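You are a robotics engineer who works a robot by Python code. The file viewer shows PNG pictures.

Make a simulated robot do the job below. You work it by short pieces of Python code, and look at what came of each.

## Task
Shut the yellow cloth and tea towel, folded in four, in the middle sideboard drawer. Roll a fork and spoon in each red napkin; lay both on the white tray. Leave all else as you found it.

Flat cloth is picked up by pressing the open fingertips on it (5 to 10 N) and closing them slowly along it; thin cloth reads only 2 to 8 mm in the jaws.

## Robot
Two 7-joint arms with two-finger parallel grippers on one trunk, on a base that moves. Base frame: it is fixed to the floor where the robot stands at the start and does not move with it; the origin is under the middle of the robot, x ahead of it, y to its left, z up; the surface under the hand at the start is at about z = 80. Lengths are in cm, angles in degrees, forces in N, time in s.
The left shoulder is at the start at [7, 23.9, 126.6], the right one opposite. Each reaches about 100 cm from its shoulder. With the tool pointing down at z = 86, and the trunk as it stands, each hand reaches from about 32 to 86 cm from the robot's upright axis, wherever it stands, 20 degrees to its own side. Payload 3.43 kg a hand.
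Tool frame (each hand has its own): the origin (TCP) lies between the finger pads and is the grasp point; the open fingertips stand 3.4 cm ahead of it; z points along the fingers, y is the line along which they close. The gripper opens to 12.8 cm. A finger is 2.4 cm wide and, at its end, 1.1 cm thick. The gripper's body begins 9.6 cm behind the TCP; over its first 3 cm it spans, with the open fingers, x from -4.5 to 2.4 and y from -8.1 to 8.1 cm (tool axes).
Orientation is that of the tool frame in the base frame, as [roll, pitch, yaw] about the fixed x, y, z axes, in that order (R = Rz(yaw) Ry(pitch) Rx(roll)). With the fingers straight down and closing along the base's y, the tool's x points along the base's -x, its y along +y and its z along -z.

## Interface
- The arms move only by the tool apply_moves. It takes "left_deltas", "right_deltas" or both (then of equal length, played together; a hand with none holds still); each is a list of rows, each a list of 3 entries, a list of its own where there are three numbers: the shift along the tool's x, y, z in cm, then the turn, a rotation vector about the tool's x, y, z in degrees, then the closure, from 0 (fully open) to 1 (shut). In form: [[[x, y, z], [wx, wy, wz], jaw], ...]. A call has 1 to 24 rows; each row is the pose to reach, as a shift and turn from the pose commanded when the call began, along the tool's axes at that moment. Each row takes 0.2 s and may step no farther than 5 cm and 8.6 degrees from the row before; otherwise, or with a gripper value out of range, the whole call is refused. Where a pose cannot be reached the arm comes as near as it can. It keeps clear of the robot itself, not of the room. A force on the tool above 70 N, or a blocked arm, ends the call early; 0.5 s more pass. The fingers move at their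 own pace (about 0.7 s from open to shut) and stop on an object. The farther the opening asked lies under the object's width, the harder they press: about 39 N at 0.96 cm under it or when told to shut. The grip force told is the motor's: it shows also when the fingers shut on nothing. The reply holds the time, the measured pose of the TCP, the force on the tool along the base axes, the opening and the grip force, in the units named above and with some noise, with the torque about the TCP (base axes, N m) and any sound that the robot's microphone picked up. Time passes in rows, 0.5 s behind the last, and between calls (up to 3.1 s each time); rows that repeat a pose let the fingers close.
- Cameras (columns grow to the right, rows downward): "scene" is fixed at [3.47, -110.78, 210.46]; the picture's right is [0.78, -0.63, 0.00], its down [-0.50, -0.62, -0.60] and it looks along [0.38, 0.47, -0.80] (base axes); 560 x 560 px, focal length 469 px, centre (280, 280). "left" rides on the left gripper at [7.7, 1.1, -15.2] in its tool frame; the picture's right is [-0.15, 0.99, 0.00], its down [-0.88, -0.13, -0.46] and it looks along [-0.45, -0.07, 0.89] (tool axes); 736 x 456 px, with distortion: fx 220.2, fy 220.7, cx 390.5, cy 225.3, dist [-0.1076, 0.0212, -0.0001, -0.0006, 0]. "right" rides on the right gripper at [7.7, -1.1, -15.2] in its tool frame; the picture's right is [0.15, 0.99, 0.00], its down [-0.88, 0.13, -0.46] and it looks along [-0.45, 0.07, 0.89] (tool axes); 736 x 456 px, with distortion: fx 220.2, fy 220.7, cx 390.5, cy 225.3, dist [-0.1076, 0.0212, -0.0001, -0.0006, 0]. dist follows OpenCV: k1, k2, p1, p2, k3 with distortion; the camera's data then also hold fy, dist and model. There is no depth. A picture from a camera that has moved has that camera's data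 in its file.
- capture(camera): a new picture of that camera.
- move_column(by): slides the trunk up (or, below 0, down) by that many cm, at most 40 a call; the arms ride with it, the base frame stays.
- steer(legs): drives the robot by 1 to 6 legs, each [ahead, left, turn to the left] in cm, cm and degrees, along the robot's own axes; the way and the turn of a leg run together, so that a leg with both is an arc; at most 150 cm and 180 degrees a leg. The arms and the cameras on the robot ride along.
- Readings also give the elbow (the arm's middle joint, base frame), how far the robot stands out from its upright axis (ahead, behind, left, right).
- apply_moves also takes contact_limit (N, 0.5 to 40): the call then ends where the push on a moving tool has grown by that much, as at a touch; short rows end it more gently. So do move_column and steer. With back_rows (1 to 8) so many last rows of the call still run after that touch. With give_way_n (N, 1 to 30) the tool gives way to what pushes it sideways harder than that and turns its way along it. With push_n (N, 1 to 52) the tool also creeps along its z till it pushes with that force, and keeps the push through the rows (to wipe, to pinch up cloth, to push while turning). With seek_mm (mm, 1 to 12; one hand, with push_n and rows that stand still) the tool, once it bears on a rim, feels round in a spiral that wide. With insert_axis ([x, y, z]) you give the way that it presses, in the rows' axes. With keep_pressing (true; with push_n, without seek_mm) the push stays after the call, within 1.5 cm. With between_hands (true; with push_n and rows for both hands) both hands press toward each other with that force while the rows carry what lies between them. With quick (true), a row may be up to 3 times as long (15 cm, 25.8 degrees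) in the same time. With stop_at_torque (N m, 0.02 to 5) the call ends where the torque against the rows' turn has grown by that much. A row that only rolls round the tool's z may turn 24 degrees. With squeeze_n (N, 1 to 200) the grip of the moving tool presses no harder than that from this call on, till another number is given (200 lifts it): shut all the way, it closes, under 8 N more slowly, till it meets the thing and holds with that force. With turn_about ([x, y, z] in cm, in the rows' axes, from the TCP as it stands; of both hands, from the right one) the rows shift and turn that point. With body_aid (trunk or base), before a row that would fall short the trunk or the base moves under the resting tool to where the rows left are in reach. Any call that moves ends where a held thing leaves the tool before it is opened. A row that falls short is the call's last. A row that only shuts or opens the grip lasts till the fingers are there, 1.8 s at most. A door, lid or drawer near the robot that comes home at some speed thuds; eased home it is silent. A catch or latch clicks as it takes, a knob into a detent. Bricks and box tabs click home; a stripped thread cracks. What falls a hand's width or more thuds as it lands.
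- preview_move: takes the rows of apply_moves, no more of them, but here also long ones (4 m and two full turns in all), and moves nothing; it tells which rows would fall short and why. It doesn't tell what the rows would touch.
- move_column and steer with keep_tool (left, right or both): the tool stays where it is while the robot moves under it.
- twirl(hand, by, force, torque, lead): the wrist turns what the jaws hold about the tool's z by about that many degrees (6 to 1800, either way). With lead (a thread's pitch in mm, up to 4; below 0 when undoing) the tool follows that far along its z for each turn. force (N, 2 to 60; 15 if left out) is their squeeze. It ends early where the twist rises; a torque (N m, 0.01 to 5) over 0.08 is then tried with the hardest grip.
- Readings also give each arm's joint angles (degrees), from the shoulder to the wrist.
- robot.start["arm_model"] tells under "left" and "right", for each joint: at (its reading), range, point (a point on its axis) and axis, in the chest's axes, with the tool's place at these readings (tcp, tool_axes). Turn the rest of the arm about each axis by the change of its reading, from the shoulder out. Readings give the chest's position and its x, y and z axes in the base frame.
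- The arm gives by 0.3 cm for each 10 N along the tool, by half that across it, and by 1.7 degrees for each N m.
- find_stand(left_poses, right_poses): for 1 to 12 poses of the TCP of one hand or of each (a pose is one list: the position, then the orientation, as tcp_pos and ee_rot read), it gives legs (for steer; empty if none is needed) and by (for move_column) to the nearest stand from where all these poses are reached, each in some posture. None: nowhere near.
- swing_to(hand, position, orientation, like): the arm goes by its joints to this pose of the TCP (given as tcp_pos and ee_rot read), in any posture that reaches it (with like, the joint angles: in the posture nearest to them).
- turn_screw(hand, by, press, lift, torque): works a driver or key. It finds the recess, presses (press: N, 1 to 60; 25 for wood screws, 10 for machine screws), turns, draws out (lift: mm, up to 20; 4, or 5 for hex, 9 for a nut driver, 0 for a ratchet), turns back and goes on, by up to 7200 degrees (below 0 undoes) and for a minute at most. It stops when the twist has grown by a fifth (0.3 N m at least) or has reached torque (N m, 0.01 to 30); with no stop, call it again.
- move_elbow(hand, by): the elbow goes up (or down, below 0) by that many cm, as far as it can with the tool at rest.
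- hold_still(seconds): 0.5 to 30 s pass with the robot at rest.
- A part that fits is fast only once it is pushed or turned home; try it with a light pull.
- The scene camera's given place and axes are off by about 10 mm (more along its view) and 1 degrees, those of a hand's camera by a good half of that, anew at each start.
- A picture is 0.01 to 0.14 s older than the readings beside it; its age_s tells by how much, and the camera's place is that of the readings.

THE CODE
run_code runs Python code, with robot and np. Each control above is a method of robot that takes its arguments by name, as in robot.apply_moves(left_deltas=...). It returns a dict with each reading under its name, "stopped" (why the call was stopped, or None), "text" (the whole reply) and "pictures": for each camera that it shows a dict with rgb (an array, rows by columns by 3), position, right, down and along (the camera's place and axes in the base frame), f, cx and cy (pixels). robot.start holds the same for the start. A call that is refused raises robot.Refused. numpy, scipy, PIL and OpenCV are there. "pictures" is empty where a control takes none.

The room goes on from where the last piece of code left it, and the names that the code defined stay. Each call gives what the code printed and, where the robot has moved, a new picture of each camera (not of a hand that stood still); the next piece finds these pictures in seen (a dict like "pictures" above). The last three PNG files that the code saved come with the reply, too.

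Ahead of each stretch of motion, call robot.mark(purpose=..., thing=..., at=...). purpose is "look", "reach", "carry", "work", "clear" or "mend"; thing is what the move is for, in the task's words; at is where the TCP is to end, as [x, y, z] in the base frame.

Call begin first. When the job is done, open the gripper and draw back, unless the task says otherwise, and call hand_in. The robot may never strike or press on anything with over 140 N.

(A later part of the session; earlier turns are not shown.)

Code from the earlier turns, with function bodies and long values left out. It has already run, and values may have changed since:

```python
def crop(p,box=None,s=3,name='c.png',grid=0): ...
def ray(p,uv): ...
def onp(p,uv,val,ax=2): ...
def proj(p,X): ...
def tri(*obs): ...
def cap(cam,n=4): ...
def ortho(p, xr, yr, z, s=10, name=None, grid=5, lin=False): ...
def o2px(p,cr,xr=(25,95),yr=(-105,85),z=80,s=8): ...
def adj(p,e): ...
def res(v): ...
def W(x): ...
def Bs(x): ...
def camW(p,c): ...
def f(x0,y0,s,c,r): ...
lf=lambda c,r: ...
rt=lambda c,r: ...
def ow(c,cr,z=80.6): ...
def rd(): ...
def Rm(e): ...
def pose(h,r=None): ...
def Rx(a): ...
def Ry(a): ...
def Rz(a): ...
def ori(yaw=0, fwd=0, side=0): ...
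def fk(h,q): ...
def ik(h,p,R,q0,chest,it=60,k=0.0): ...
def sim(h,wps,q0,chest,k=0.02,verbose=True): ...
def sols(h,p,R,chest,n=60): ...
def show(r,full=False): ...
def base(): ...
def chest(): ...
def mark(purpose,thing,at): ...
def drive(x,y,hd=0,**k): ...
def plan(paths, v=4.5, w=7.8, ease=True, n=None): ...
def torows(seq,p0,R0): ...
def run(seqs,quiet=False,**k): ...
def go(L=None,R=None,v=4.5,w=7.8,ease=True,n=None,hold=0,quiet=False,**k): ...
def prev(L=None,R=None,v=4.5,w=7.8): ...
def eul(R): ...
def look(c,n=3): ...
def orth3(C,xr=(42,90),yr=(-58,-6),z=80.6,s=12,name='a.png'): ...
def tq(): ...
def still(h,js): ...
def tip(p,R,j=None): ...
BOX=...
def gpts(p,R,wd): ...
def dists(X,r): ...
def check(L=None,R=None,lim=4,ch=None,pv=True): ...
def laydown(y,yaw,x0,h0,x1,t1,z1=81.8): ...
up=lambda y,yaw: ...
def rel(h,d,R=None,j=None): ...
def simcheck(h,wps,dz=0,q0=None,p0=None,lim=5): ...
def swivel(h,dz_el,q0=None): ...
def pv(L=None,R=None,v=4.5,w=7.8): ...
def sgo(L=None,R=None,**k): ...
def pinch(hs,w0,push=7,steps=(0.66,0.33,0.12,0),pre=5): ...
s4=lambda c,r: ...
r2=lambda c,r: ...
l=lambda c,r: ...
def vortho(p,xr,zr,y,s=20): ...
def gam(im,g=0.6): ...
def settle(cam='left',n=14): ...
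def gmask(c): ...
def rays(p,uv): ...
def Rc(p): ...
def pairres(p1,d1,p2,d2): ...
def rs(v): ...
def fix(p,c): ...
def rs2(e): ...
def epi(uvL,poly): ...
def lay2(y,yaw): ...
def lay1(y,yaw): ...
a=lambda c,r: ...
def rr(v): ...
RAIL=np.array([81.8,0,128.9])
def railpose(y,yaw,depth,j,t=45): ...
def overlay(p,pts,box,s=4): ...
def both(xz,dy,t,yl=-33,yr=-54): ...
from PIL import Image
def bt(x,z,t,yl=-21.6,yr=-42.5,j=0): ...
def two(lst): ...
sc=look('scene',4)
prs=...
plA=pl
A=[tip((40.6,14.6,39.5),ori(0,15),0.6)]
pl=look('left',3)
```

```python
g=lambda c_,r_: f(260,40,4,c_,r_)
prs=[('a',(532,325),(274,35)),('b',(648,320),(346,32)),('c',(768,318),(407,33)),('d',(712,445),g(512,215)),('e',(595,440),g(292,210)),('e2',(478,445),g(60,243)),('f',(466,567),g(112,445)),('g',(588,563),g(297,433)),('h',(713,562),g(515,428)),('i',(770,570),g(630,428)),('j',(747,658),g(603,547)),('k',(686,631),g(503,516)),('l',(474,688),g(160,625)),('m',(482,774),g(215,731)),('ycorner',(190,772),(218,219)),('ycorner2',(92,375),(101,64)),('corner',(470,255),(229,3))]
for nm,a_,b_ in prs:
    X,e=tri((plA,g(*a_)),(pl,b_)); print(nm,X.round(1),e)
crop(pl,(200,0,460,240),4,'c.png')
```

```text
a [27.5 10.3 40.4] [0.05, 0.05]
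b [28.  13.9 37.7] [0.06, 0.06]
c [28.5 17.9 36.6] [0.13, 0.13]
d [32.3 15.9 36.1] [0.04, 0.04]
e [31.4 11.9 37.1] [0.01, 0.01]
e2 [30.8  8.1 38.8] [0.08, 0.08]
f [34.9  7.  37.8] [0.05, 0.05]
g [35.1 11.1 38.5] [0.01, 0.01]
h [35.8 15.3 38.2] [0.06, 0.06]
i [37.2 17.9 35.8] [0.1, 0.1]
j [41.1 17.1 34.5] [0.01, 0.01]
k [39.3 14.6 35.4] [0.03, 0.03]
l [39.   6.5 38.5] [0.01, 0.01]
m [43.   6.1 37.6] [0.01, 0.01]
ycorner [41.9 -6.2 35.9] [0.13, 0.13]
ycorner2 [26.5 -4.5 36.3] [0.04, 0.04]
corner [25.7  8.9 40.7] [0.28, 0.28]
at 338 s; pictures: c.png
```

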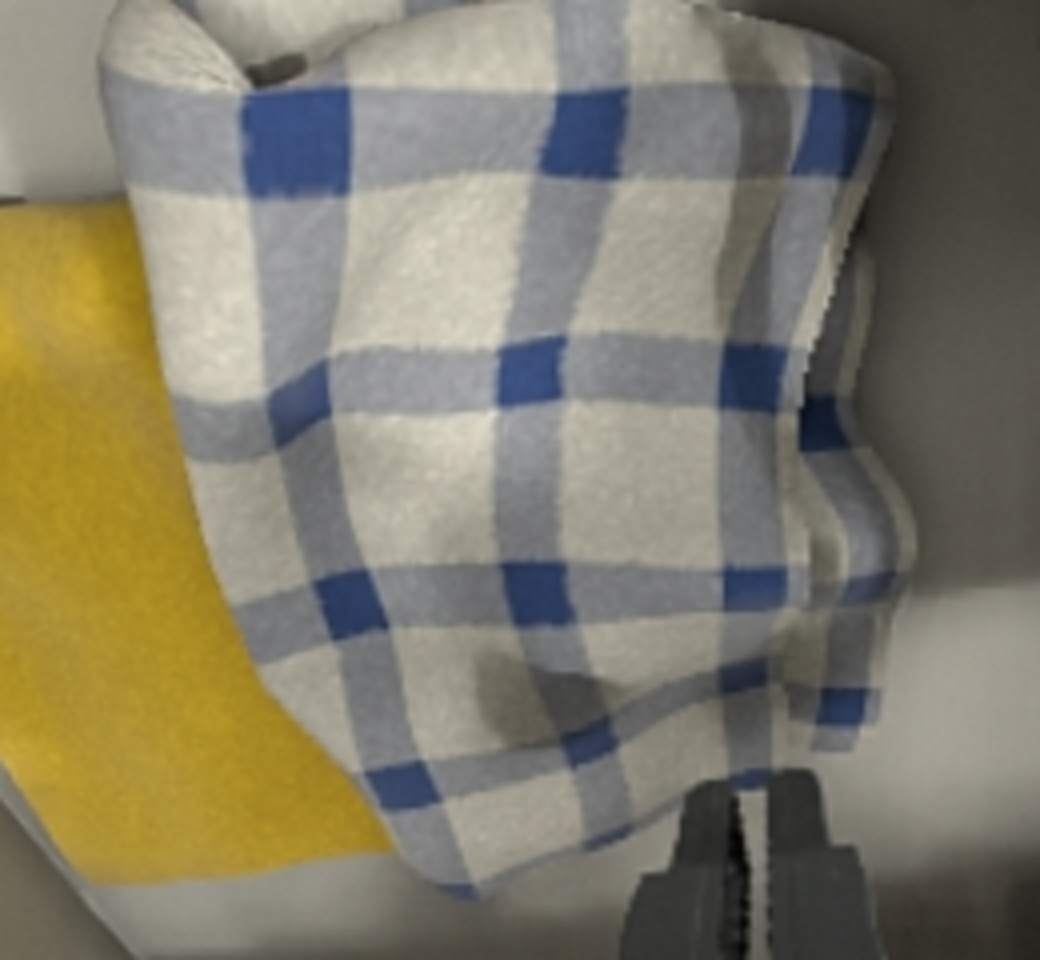

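```python
Rs_=ori(-90,0,4)
A=[((36.5,15,43.6),ori(-40,8),4),tip((35.6,14.9,39.4),Rs_,8.4),tip((35.6,14.9,35.6),Rs_,8.4)]
check(A,lim=4)
simcheck('left',A+[tip((35.6,14.9,34.2),Rs_,8.4),tip((35.6,21.8,34.2),Rs_,10.4)],lim=4)
```

```text
left ikerr 0.0 q [  51.   37. -147.   72.   31.  -18.   11.] elb [35. 18. 96.] {'dfront': (3.7, '4/26'), 'tophandle': (2.1, '24/26'), 'top': (2.0, '16/26'), 'dfloor': (1.7, '26/26')}
14 rows: every row is in reach
l [36. 15. 44.] err 0.0 q [  47.   51. -129.   83.   16.  -23.   58.] elb [29. 25. 99.] {'dfront': 3.7, 'tophandle': 3.9, 'top': 2.8}
l [36. 15. 43.] err 0.0 q [  56.   41. -147.   81.   30.  -22.   10.] elb [36. 21. 99.] {'top': 1.8, 'tophandle': 2.1}
l [36. 15. 39.] err 0.0 q [  51.   37. -146.   72.   31.  -18.   10.] elb [35. 18. 96.] {'top': 2.8, 'tophandle': 2.1, 'dfloor': 1.7}
l [36. 15. 38.] err 0.0 q [  49.   36. -147.   68.   32.  -16.   10.] elb [35. 17. 95.] {'top': 2.8, 'tophandle': 2.4, 'dfloor': 0.3}
l [36. 22. 38.] err 0.0 q [  48.   39. -147.   61.   44.   -7.   -5.] elb [33. 19. 95.] {'top': 2.8, 'dL': 1.9, 'tophandle': 2.4, 'dfloor': 0.3}
at 338 s; pictures: scene
```

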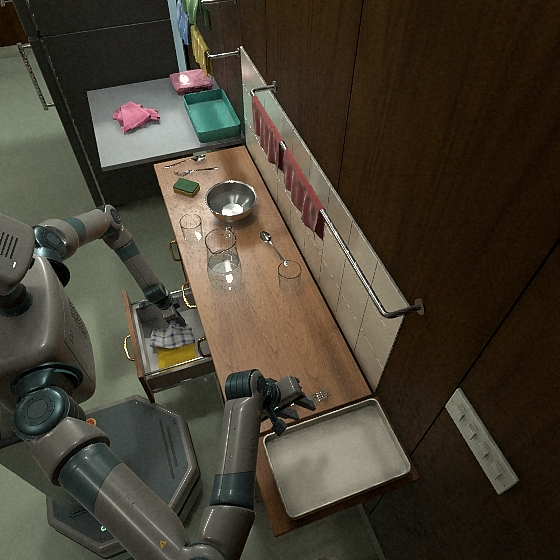

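```python
mark('mend','tea towel',(35.6,14.7,37.6)); sgo(A[:2]+[tip((35.6,14.9,36.5),Rs_,8.4)],v=3,w=7)
pl=look('left',3); ortho(pl,(20,50),(-10,27),35.5,24,'a.png'); crop(pl,(220,60,560,320),3,'c.png')
```

```text
t 341.4 stopped: None
  l [35.62 14.63 39.9 ] z [ 0.    0.07 -1.  ] y [1. 0. 0.] F [-0.5 -0.7  0.8] w 8.42 gf 0.0 q [  44   45 -127   75   39  -26  -13] elb [30. 22. 96.]
  r [ 61.97 -62.01 101.93] z [ 0.53  0.   -0.85] y [-0.85  0.   -0.53] F [-0.9 -1.1  0.4] w 3.87 gf 0.0 q [ 94  64 -91 130  63 -78 -21] elb [ 33. -91. 122.]
  | left joints allow a turn about the tool's z of: [180.0, -310.0]
at 341 s; pictures: scene, left, a.png, c.png
```

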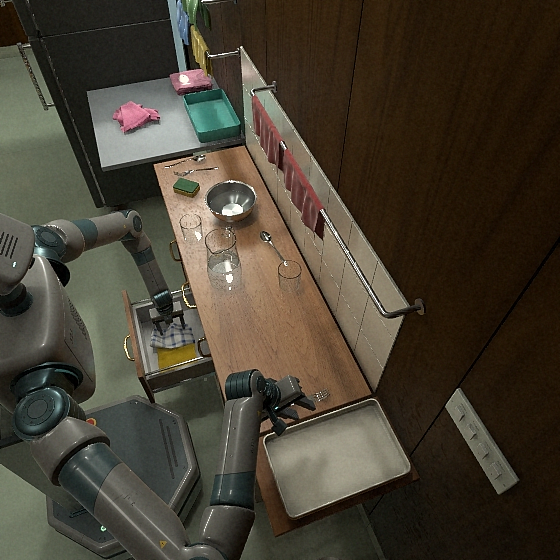

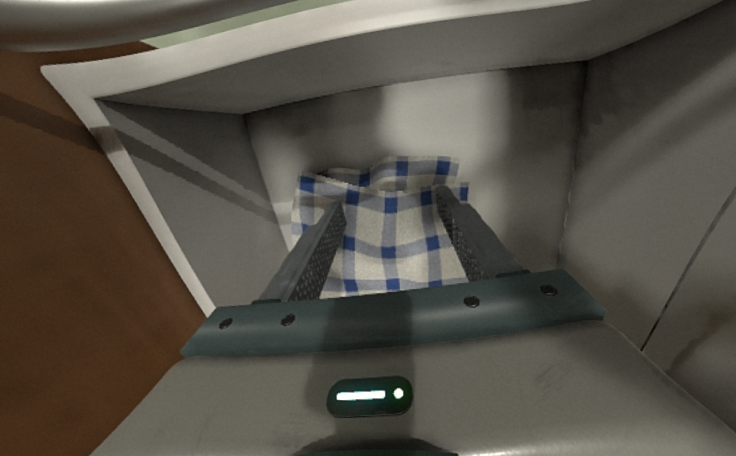

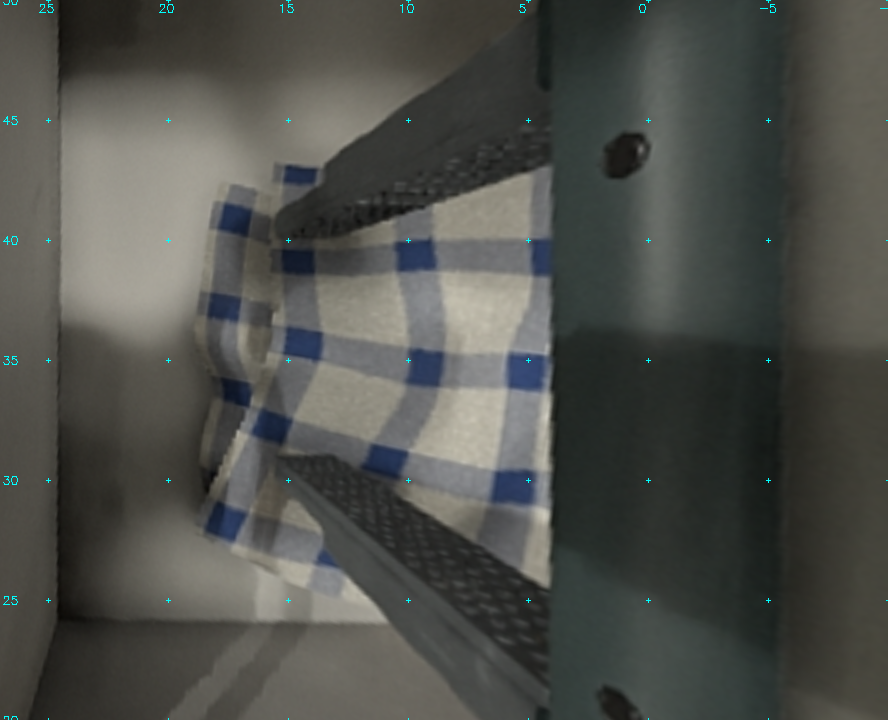

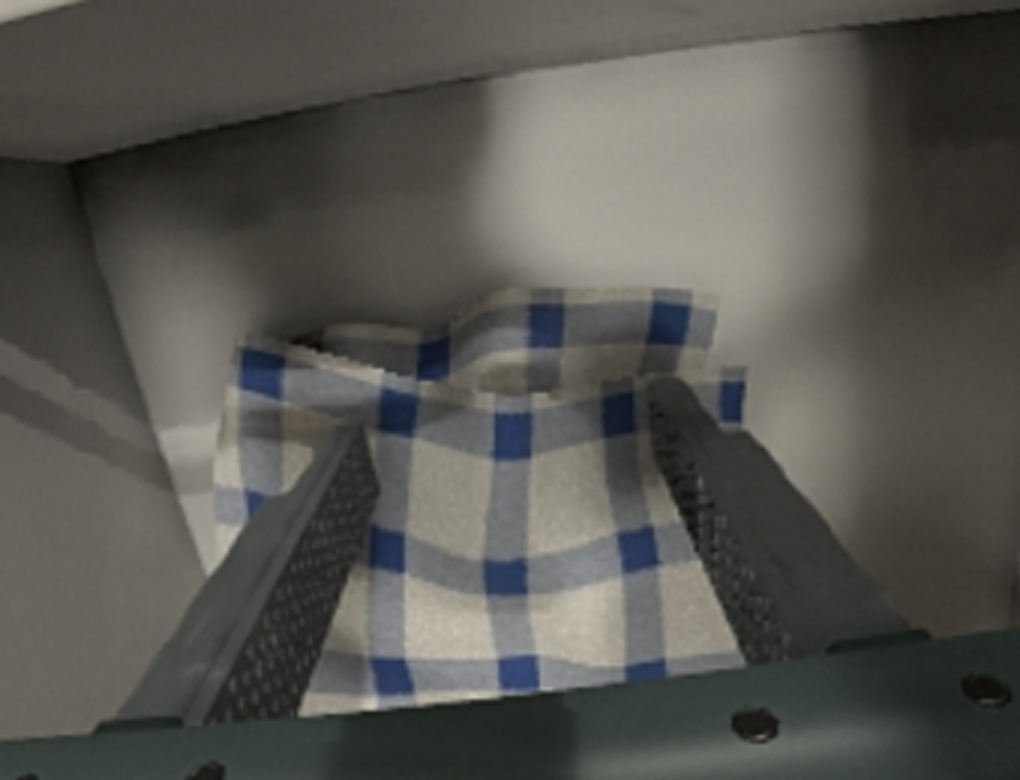

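```python
go([tip((35.6,14.8,34.9),Rs_,8.4)],n=2,quiet=True)
r=run({'left':still('left',[8.4]*6)},push_n=5,keep_pressing=True)
p0,R0=pose('left')
seq=[(p0+[0,dy,0],R0,j) for dy,j in [(0,8.4),(0.5,8.8),(1.1,9.2),(1.7,9.6),(2.3,10),(2.9,10),(3.4,10)]]
r=run({'left':seq},push_n=5,keep_pressing=True)
pl=look('left',3); sc=look('scene',4); ortho(pl,(20,50),(-10,27),35,24,'a.png'); crop(sc,(110,260,230,400),7,'c0.png')
```

```text
t 344.1 stopped: None
  l [35.6  14.61 38.03] z [ 0.    0.07 -1.  ] y [1. 0. 0.] F [-0.2 -0.8  3.8] w 8.42 gf 0.0 q [  41   43 -124   70   42  -24  -16] elb [30. 21. 94.]
  r [ 61.98 -62.02 101.92] z [ 0.53  0.   -0.85] y [-0.85  0.   -0.53] F [-0.9 -1.   0.3] w 3.87 gf 0.1 q [ 94  64 -91 130  63 -78 -21] elb [ 33. -91. 122.]
  | left joints allow a turn about the tool's z of: [180.0, -320.0]
t 346.0 stopped: None
  l [35.6  17.91 37.92] z [-0.    0.07 -1.  ] y [ 1.  0. -0.] F [ 0.1 -1.   2.4] w 9.95 gf 0.1 q [  42   44 -127   66   48  -19  -21] elb [30. 22. 95.]
  r [ 61.97 -62.01 101.93] z [ 0.53  0.   -0.85] y [-0.85  0.   -0.53] F [-1.  -1.2  0.5] w 3.87 gf 0.0 q [ 94  64 -91 130  63 -78 -21] elb [ 33. -91. 122.]
  | left joints allow a turn about the tool's z of: [180.0, -360.0]
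at 346 s; pictures: scene, left, a.png, c0.png
```

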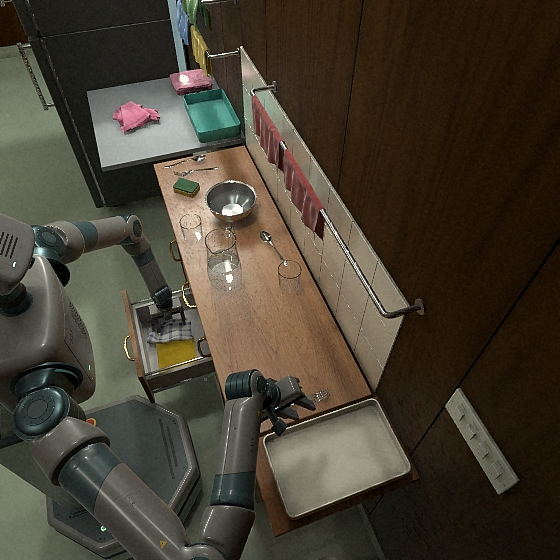

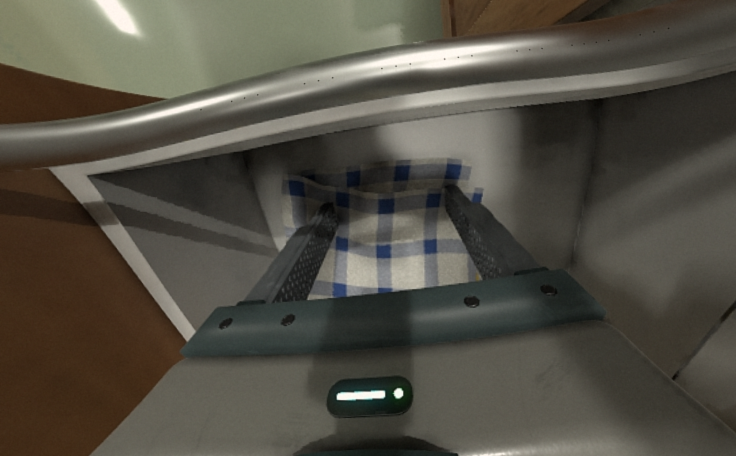

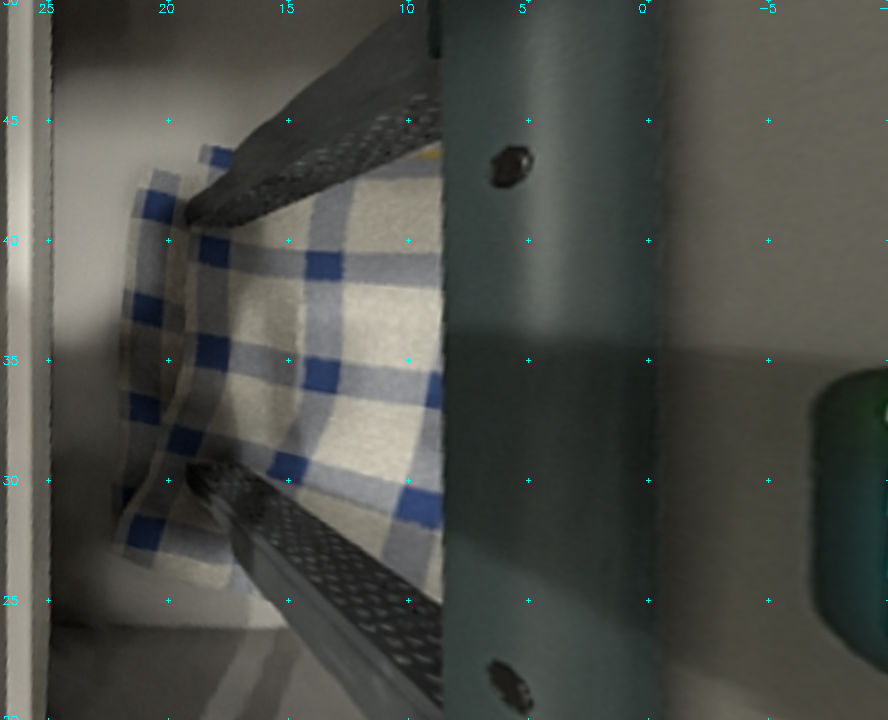

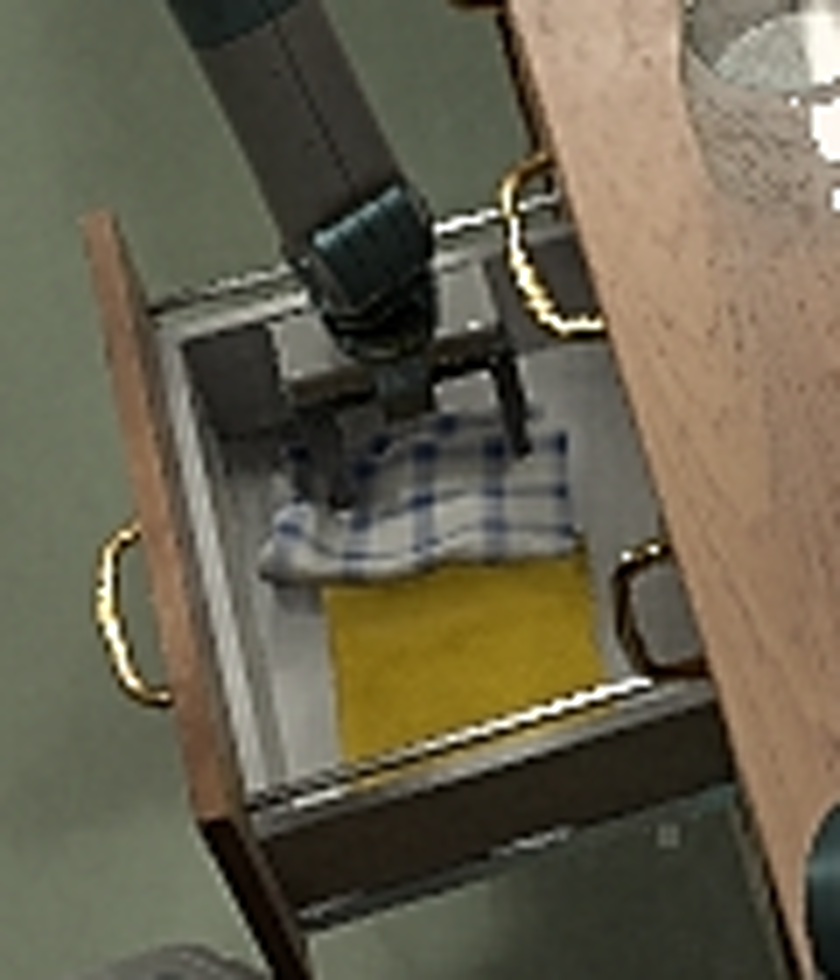

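```python
p0,R0=pose('left')
seq=[(p0+[0,dy,0],R0,j) for dy,j in [(0,10),(0.6,10.3),(1.2,10.6),(1.8,10.7),(2.4,10.7),(2.9,10.7)]]
r=run({'left':seq},push_n=5)
A=[rel('left',(0,-0.3,3),None,10.7),((34.5,15,47),ori(-70,4,0),7)]
check(A,lim=3); mark('clear','tea towel',A[-1][0]); sgo(A,v=3,w=7)
pl=look('left',3); sc=look('scene',4); ortho(pl,(20,50),(-10,27),35.5,24,'a.png'); crop(sc,(110,260,230,400),7,'c0.png'); crop(pl,(240,60,540,320),4,'c.png')
```

```text
t 347.8 stopped: None
  l [35.55 20.9  37.86] z [-0.    0.07 -1.  ] y [ 1.  0. -0.] F [ 0.1 -1.1  4.2] w 10.59 gf 0.2 q [  43   44 -132   62   55  -14  -26] elb [30. 21. 95.]
  r [ 61.97 -62.01 101.92] z [ 0.53  0.   -0.85] y [-0.85  0.   -0.53] F [-0.8 -0.9  0.4] w 3.87 gf 0.0 q [ 94  64 -91 130  63 -78 -21] elb [ 33. -91. 122.]
  | left joints allow a turn about the tool's z of: [170.0, -360.0]
left ikerr 0.0 q [  40.   59. -112.   91.   33.  -31.    2.] elb [ 24.  29. 100.] {'top': (2.7, '4/8'), 'dL': (2.6, '1/8'), 'dfloor': (1.5, '1/8'), 'tophandle': (2.9, '2/8')}
5 rows: every row is in reach
t 349.5 stopped: None
  l [34.5  15.01 46.93] z [ 0.07  0.   -1.  ] y [0.94 0.34 0.07] F [-0.2 -0.1  0.5] w 6.98 gf 0.0 q [  38   59 -110   91   32  -32    2] elb [ 24.  29. 100.]
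  r [ 61.99 -61.98 101.93] z [ 0.53 -0.   -0.85] y [-0.85  0.   -0.53] F [-0.9 -1.   0.3] w 3.87 gf 0.1 q [ 94  64 -91 130  63 -78 -21] elb [ 33. -91. 122.]
  | left joints allow a turn about the tool's z of: [210.0, -290.0]
at 350 s; pictures: scene, left, a.png, c0.png, c.png
```

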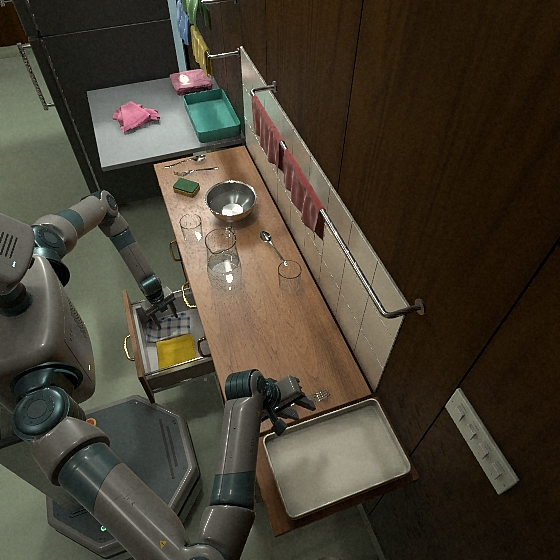

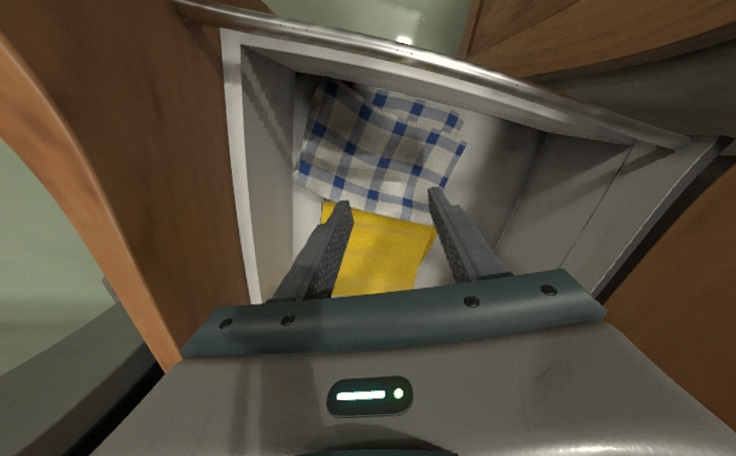

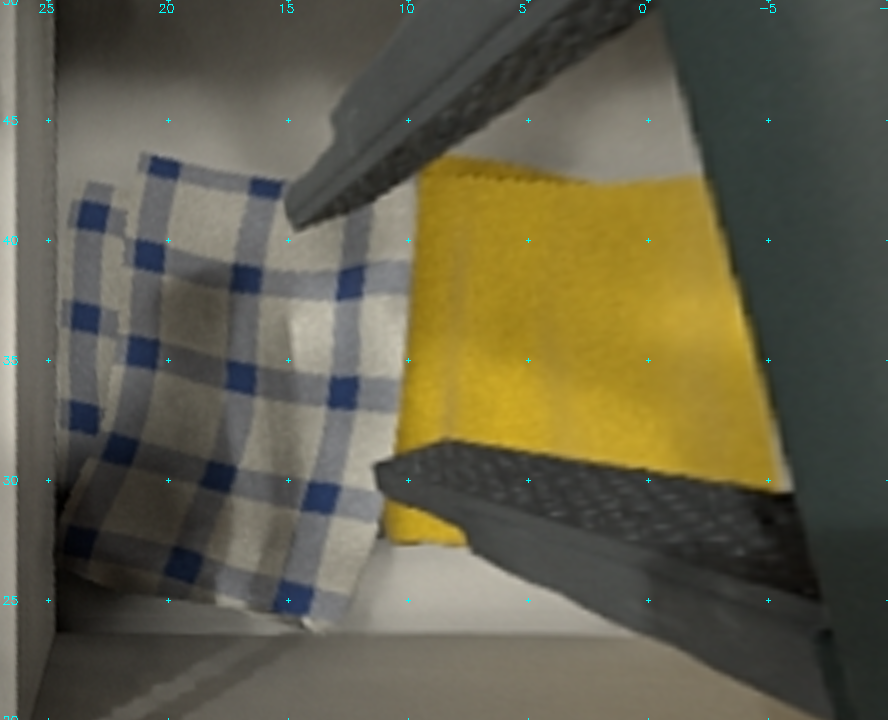

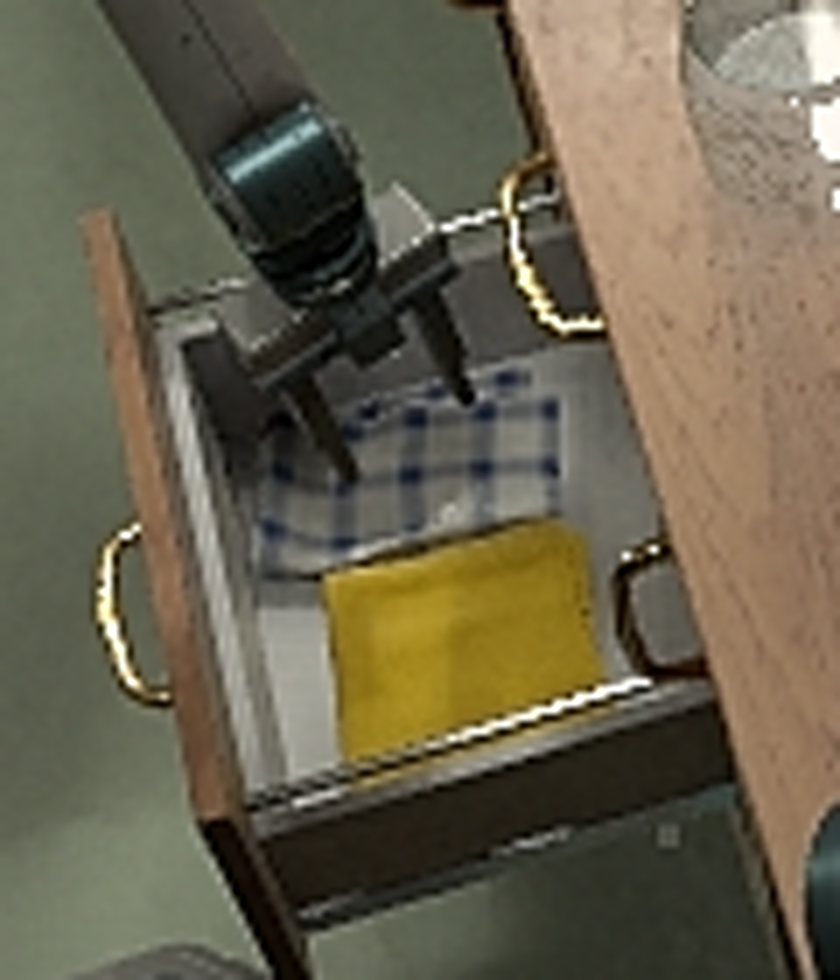

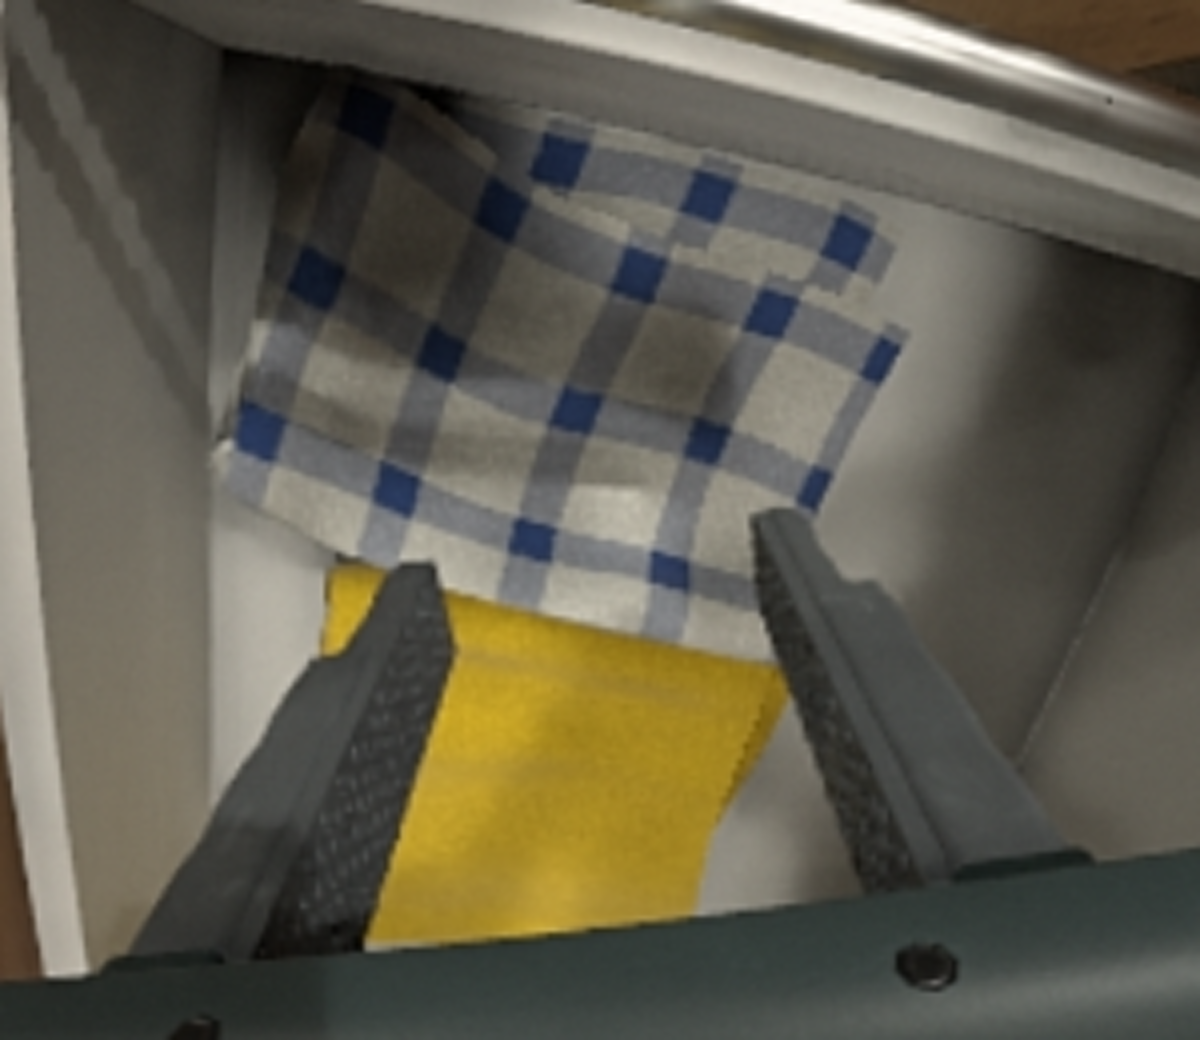

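```python
g=lambda c_,r_: f(240,60,4,c_,r_); gs=lambda c_,r_: f(110,260,7,c_,r_)
prs=[('a',(258,430),(270,531)),('b',(316,278),(280,472)),('e2',(395,488),(342,546)),('e',(440,352),(346,484)),('f',(531,540),(412,531)),('g',(576,408),(414,477)),('h',(640,272),(414,420)),('j',(848,238),(510,379)),('k',(771,313),(481,413)),('l',(707,441),(484,469)),('m',(880,360),(549,409)),('n',(815,488),(549,467))]
for nm,a_,b_ in prs:
    X,e=tri((pl,g(*a_)),(sc,gs(*b_))); print(nm,X.round(1),e)
for nm,a_ in [('topcorner',(905,335)),('c2',(893,245)),('c3',(875,207))]: print(nm,onp(pl,g(*a_),34.4).round(1))
```

```text
a [25.6 15.3 37.1] [0.12, 0.12]
b [26.9 19.5 36.9] [0.13, 0.13]
e2 [29.4 13.7 35.6] [0.17, 0.17]
e [30.4 18.  35.8] [0.27, 0.27]
f [33.7 13.  36.2] [0.16, 0.16]
g [34.5 17.1 35.7] [0.27, 0.27]
h [35.5 21.2 35.9] [0.18, 0.18]
j [41.8 23.4 34.1] [0.33, 0.33]
k [39.6 20.8 35.1] [0.17, 0.17]
l [38.8 16.7 34.9] [0.26, 0.26]
m [43.7 20.2 34.3] [0.24, 0.24]
n [42.8 15.8 34.5] [0.19, 0.19]
topcorner [44.  21.  34.4]
c2 [42.8 23.4 34.4]
c3 [41.9 24.3 34.4]
at 350 s; pictures: none, as the robot has not moved
```

```python
RH=ori(-90,55)
A=[((32.5,15,58),ori(-75,8),4),((24,13,63),ori(-85,25),3.9),((13,10,59),ori(-90,42),3.9),((10.3,8.5,47.5),RH,3.9),((14.3,8.45,43.4),RH,3.9)]
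check(A,lim=5)
q=simcheck('left',A,lim=5)
Image.fromarray(overlay(sc,[(15.6,y,42.5) for y in (3,8.4,14)],(110,260,230,400),7)).save('c0.png')
```

```text
left ikerr 0.0 q [  -2.   42. -111.   70.  -69.  -80.   65.] elb [ 7. 20. 86.] {'top': (3.6, '1/28'), 'dfront': (0.9, '28/28'), 'tophandle': (0.7, '3/28'), 'dinner': (2.7, '28/28')}
13 rows: every row is in reach
l [32. 15. 58.] err 0.0 q [  42.   73. -109.  113.   25.  -40.    1.] elb [ 19.  34. 108.] {'top': 4.0, 'dfront': 4.3, 'tophandle': 1.3}
l [24. 13. 63.] err 0.0 q [  23.   80. -109.  127.  -26.  -50.   25.] elb [ 13.  35. 110.] {'tophandle': 4.8, 'dfront': 4.3}
l [13. 10. 59.] err 0.0 q [   2.   66. -114.  113.  -64.  -76.   44.] elb [  9.  31. 100.] {'dfront': 3.0}
l [10.  8. 48.] err 0.0 q [  -6.   46. -111.   78.  -71.  -85.   61.] elb [ 5. 22. 89.] {'dfront': 3.2}
l [14.  8. 43.] err 0.0 q [  -3.   42. -110.   70.  -69.  -80.   65.] elb [ 7. 20. 86.] {'dfront': 0.9, 'dinner': 2.7}
at 350 s; pictures: scene, c0.png
```

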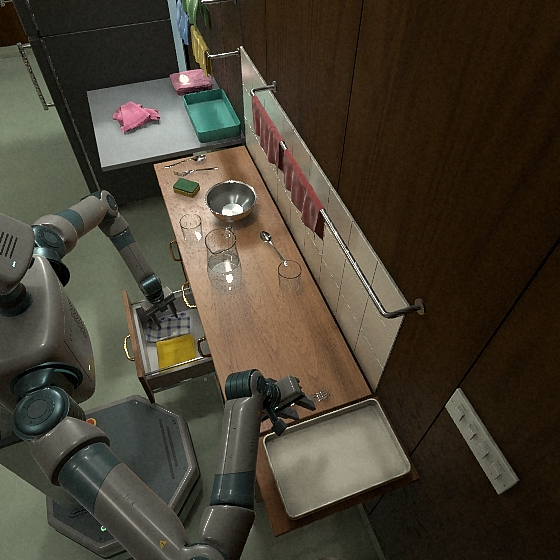

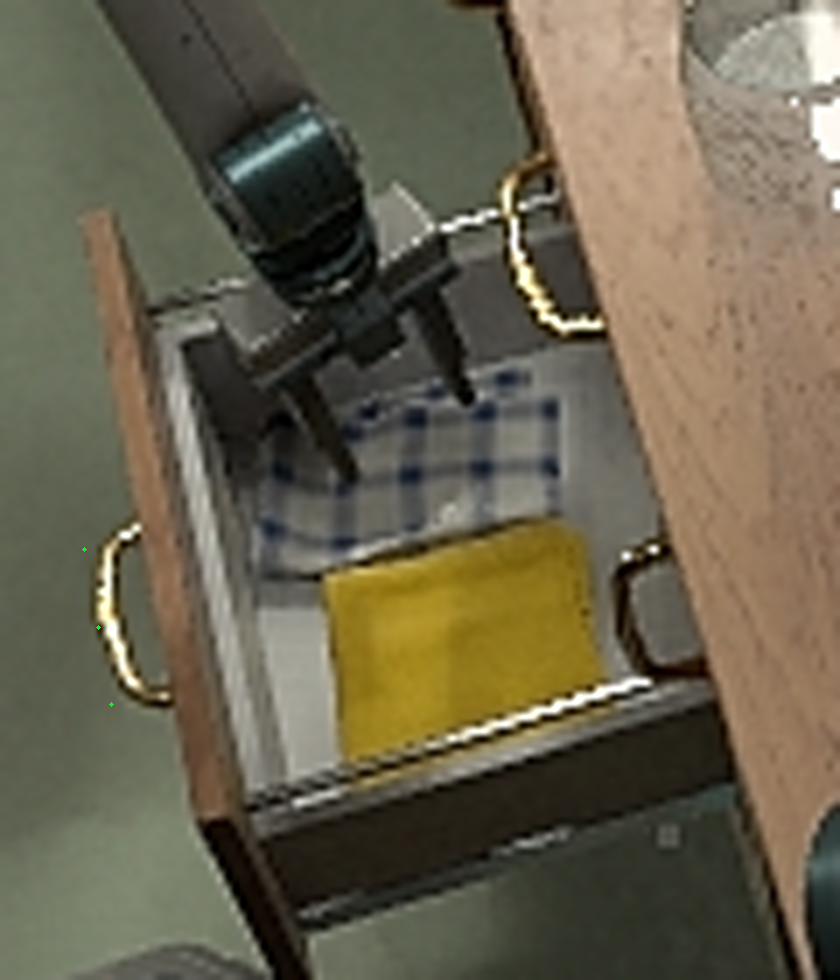

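```python
A=[((31,15,53),ori(-75,4),4),((27,14,62),ori(-85,16),3.9),((15,11,61),ori(-90,38),3.9),((10.3,8.5,49),ori(-90,53),3.9),((11,8.5,45.8),RH,3.9)]
check(A,lim=5); mark('reach','middle sideboard drawer',(14.5,8.45,43.25)); sgo(A)
pl=look('left',3); Image.fromarray(overlay(pl,[(15.6,y,42.5) for y in (3,6,8.4,11,14)],(240,60,540,320),4)).save('c.png')
```

```text
left ikerr 0.0 q [  -5.   44. -111.   74.  -70.  -84.   63.] elb [ 6. 21. 88.] {'top': (4.1, '1/25'), 'dfront': (3.3, '13/25'), 'tophandle': (2.5, '2/25')}
12 rows: every row is in reach
t 352.5 stopped: None
  l [10.96  8.36 45.84] z [ 0.82  0.   -0.57] y [0.57 0.01 0.82] F [1.  0.7 0.5] w 3.9 gf 0.0 q [  -6   44 -111   74  -71  -84   63] elb [ 5. 21. 88.]
  r [ 62.   -62.01 101.91] z [ 0.53  0.   -0.85] y [-0.85  0.   -0.53] F [-0.6 -1.   0.4] w 3.87 gf 0.0 q [ 94  64 -91 130  63 -78 -21] elb [ 33. -91. 122.]
  | left joints allow a turn about the tool's z of: [240.0, -110.0]
at 352 s; pictures: scene, left, c.png
```

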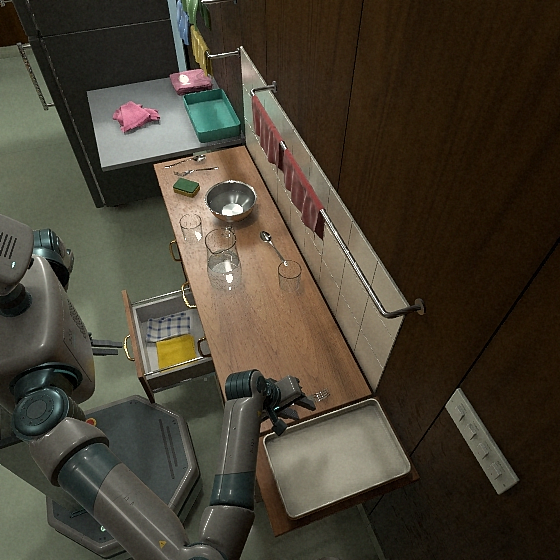

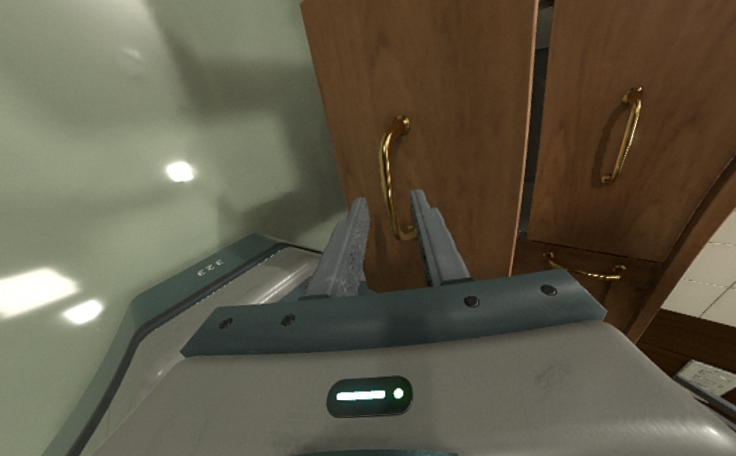

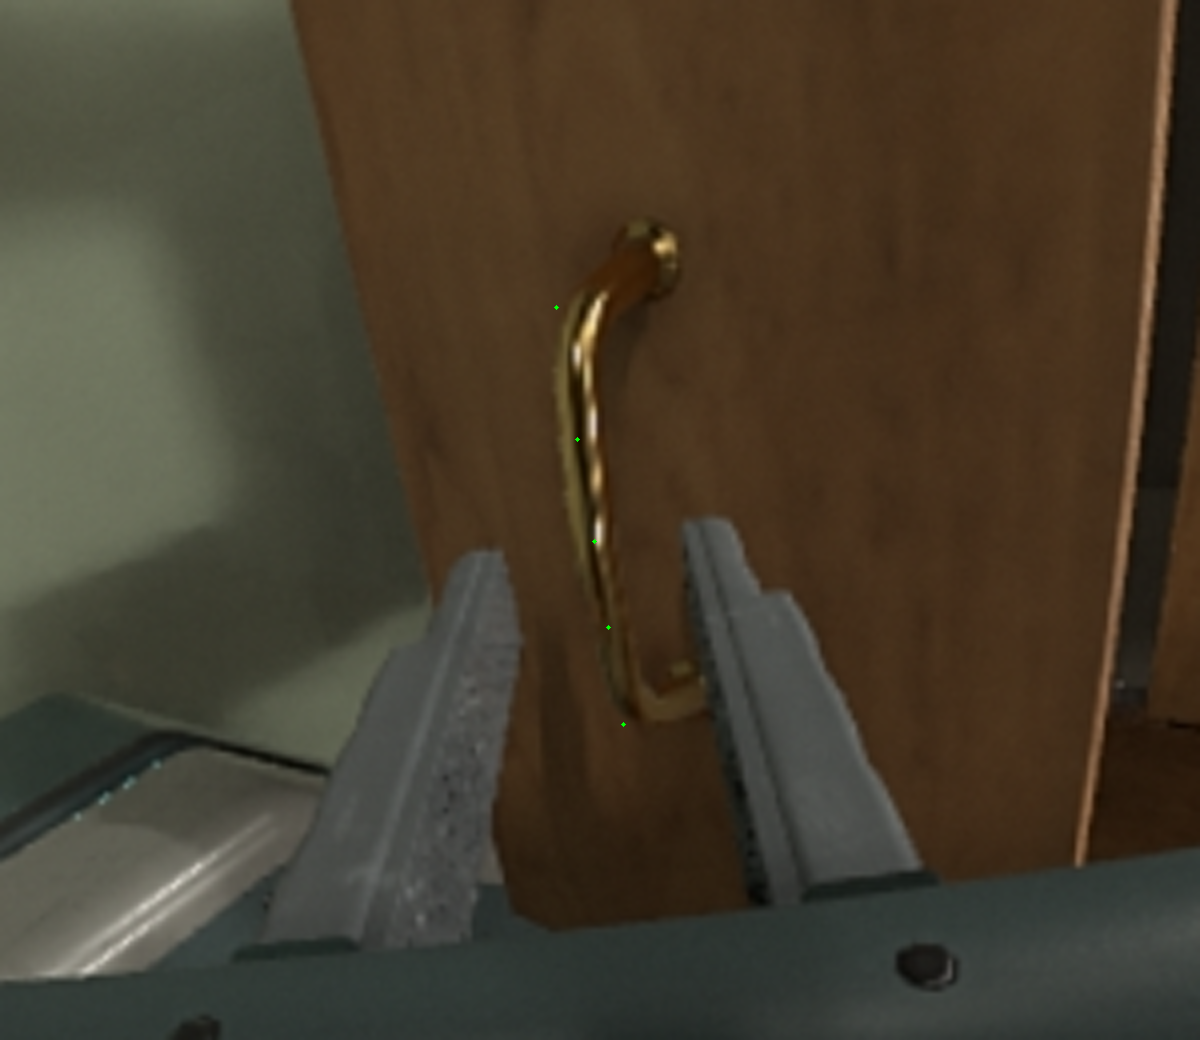

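```python
go([((14.5,8.45,43.25),RH,3.9)],v=3,quiet=True)
run({'left':still('left',[0])},quiet=False)
p0,R0=pose('left')
B=[((38.5,p0[1],p0[2]),RH,0)]
check(B,lim=0.5)
mark('work','middle sideboard drawer',(42.3,8.45,43.25))
r=go(B,v=2.2,give_way_n=15)
p0,R0=pose('left')
r=go([((43.3,p0[1],p0[2]),R0,0)],v=0.45,ease=False,contact_limit=14)
```

```text
t 353.9 stopped: None
  l [14.58  8.47 43.27] z [ 0.82  0.   -0.57] y [ 0.57 -0.02  0.82] F [2.4 0.7 4.4] w 1.15 gf 39.0 q [  -3   42 -109   69  -70  -79   64] elb [ 7. 20. 86.]
  r [ 61.98 -62.06 101.9 ] z [ 0.53  0.   -0.85] y [-0.85  0.   -0.53] F [-0.7 -0.9  0.4] w 3.87 gf 0.0 q [ 94  64 -91 130  63 -78 -21] elb [ 33. -91. 122.]
  | left joints allow a turn about the tool's z of: [240.0, -110.0]
left ikerr 0.0 q [  17.   44. -105.   72.  -61.  -59.   58.] elb [18. 21. 88.] {'dfront': (-5.1, '10/13'), 'dinner': (-0.5, '7/13')}
7 rows: every row is in reach
t 356.8 stopped: None
  l [38.15  8.41 43.25] z [ 0.82 -0.   -0.57] y [ 0.57 -0.02  0.82] F [-2.6 -2.9  7.1] w 1.15 gf 38.8 q [  14   44 -101   73  -63  -57   56] elb [17. 21. 88.]
  r [ 61.97 -62.08 101.91] z [ 0.53  0.   -0.85] y [-0.85  0.   -0.53] F [-0.8 -1.2  0.3] w 3.87 gf 0.0 q [ 94  64 -91 130  63 -78 -21] elb [ 33. -91. 122.]
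  | left joints allow a turn about the tool's z of: [240.0, -120.0]
t 359.9 stopped: stopped in row 12 (left hand): the force on the tool changed by as much as was asked; the commanded pose now lies on the row's line, as far along as the tool got
  l [42.41  8.4  43.25] z [ 0.82 -0.01 -0.57] y [ 0.57 -0.01  0.82] F [-0.8 -0.8  4.2] w 1.15 gf 39.2 q [ 16  44 -99  71 -62 -53  55] elb [19. 21. 88.]
  r [ 62.02 -62.05 101.89] z [ 0.53  0.   -0.85] y [-0.85  0.   -0.53] F [-1.3 -1.   0.7] w 3.87 gf 0.0 q [ 94  64 -91 130  63 -78 -21] elb [ 33. -91. 122.]
  | left joints allow a turn about the tool's z of: [240.0, -120.0]
  | heard: click
  | stopped in row 12 (left hand): the force on the tool changed by as much as was asked; the commanded pose now lies on the row's line, as far along as the tool got
at 360 s; pictures: scene, left
```

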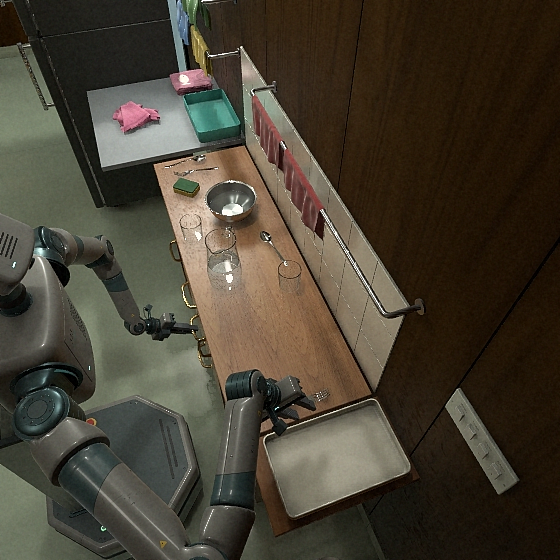

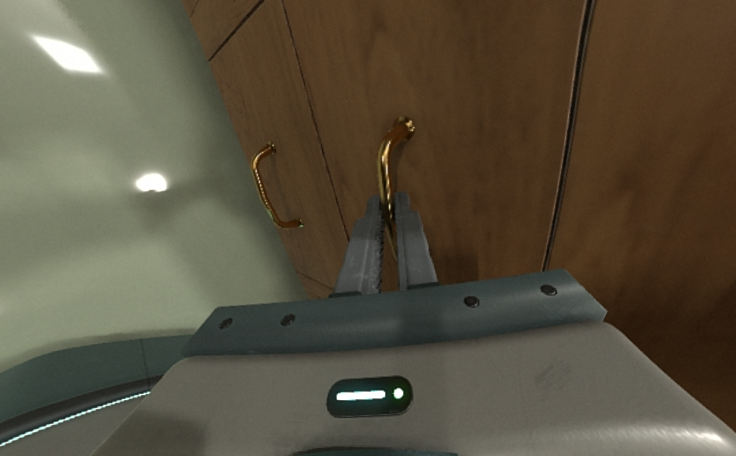

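```python
for k in ['dfront','dinner','dR','dL','dfloor']: BOX.pop(k,None)
mark('clear','middle sideboard drawer',(33,11,62))
run({'left':still('left',[3.9])},quiet=True)
A=[((38.5,8.4,46),RH,3.9),((33.5,10,53),ori(-90,45),3.9),((32,12,64),ori(-90,30),3.9)]
check(A,lim=4); sgo(A,quiet=True)
mark('reach','red napkin',(76,-2.2,135))
show(robot.move_column(by=12.5)); print(chest(),RAIL)
yl,yr=-2.3,-23.3
Lp=[((37,13,93),ori(-90,16),4),((50,7,112),ori(-90,16),4),((65,0,130),ori(-90,34),4),railpose(yl,-90,-5,4)]
Rp=[((62,-58,117),ori(90,32),4),((63,-50,122),ori(90,34),4),((67,-33,132),ori(90,40),4),railpose(yr,90,-5,4)]
check(Lp,Rp,lim=7)
sc=look('scene',3); crop(sc,(130,230,250,400),6,'c0.png')
```

```text
left ikerr 0.0 q [  28.   78. -103.  126.  -20.  -50.   15.] elb [ 14.  35. 109.] {'top': (0.4, '1/14')}
7 rows: every row is in reach
t 365.0 stopped: None
  l [32.05 12.54 76.13] z [ 0.5  -0.01 -0.86] y [0.86 0.04 0.5 ] F [0.5 0.2 0.8] w 3.94 gf 0.0 q [  27   78 -103  124  -22  -48   19] elb [ 14.  35. 122.]
  r [ 61.93 -61.98 114.31] z [ 0.53 -0.   -0.85] y [-0.85  0.   -0.53] F [-0.5 -1.   0.2] w 3.87 gf 0.0 q [ 93  64 -91 130  63 -78 -21] elb [ 33. -91. 134.]
[  3.7  -30.67 132.78] [ 81.8   0.  128.9]
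left ikerr 0.0 q [ 94.  45. -65. 104.  62. -90. -39.] elb [ 42.  22. 136.] {'jug': (6.5, '19/41'), 'nap2': (3.7, '41/41'), 'rail': (5.0, '40/41'), 'nap1': (5.5, '41/41')}
right ikerr 0.0 q [108.   7. -87.  86.  64. -89. -10.] elb [ 51. -56. 147.] {'nap2': (3.7, '41/41'), 'rail': (5.1, '41/41')}
19 rows: every row is in reach
at 365 s; pictures: scene, right, left, c0.png
```

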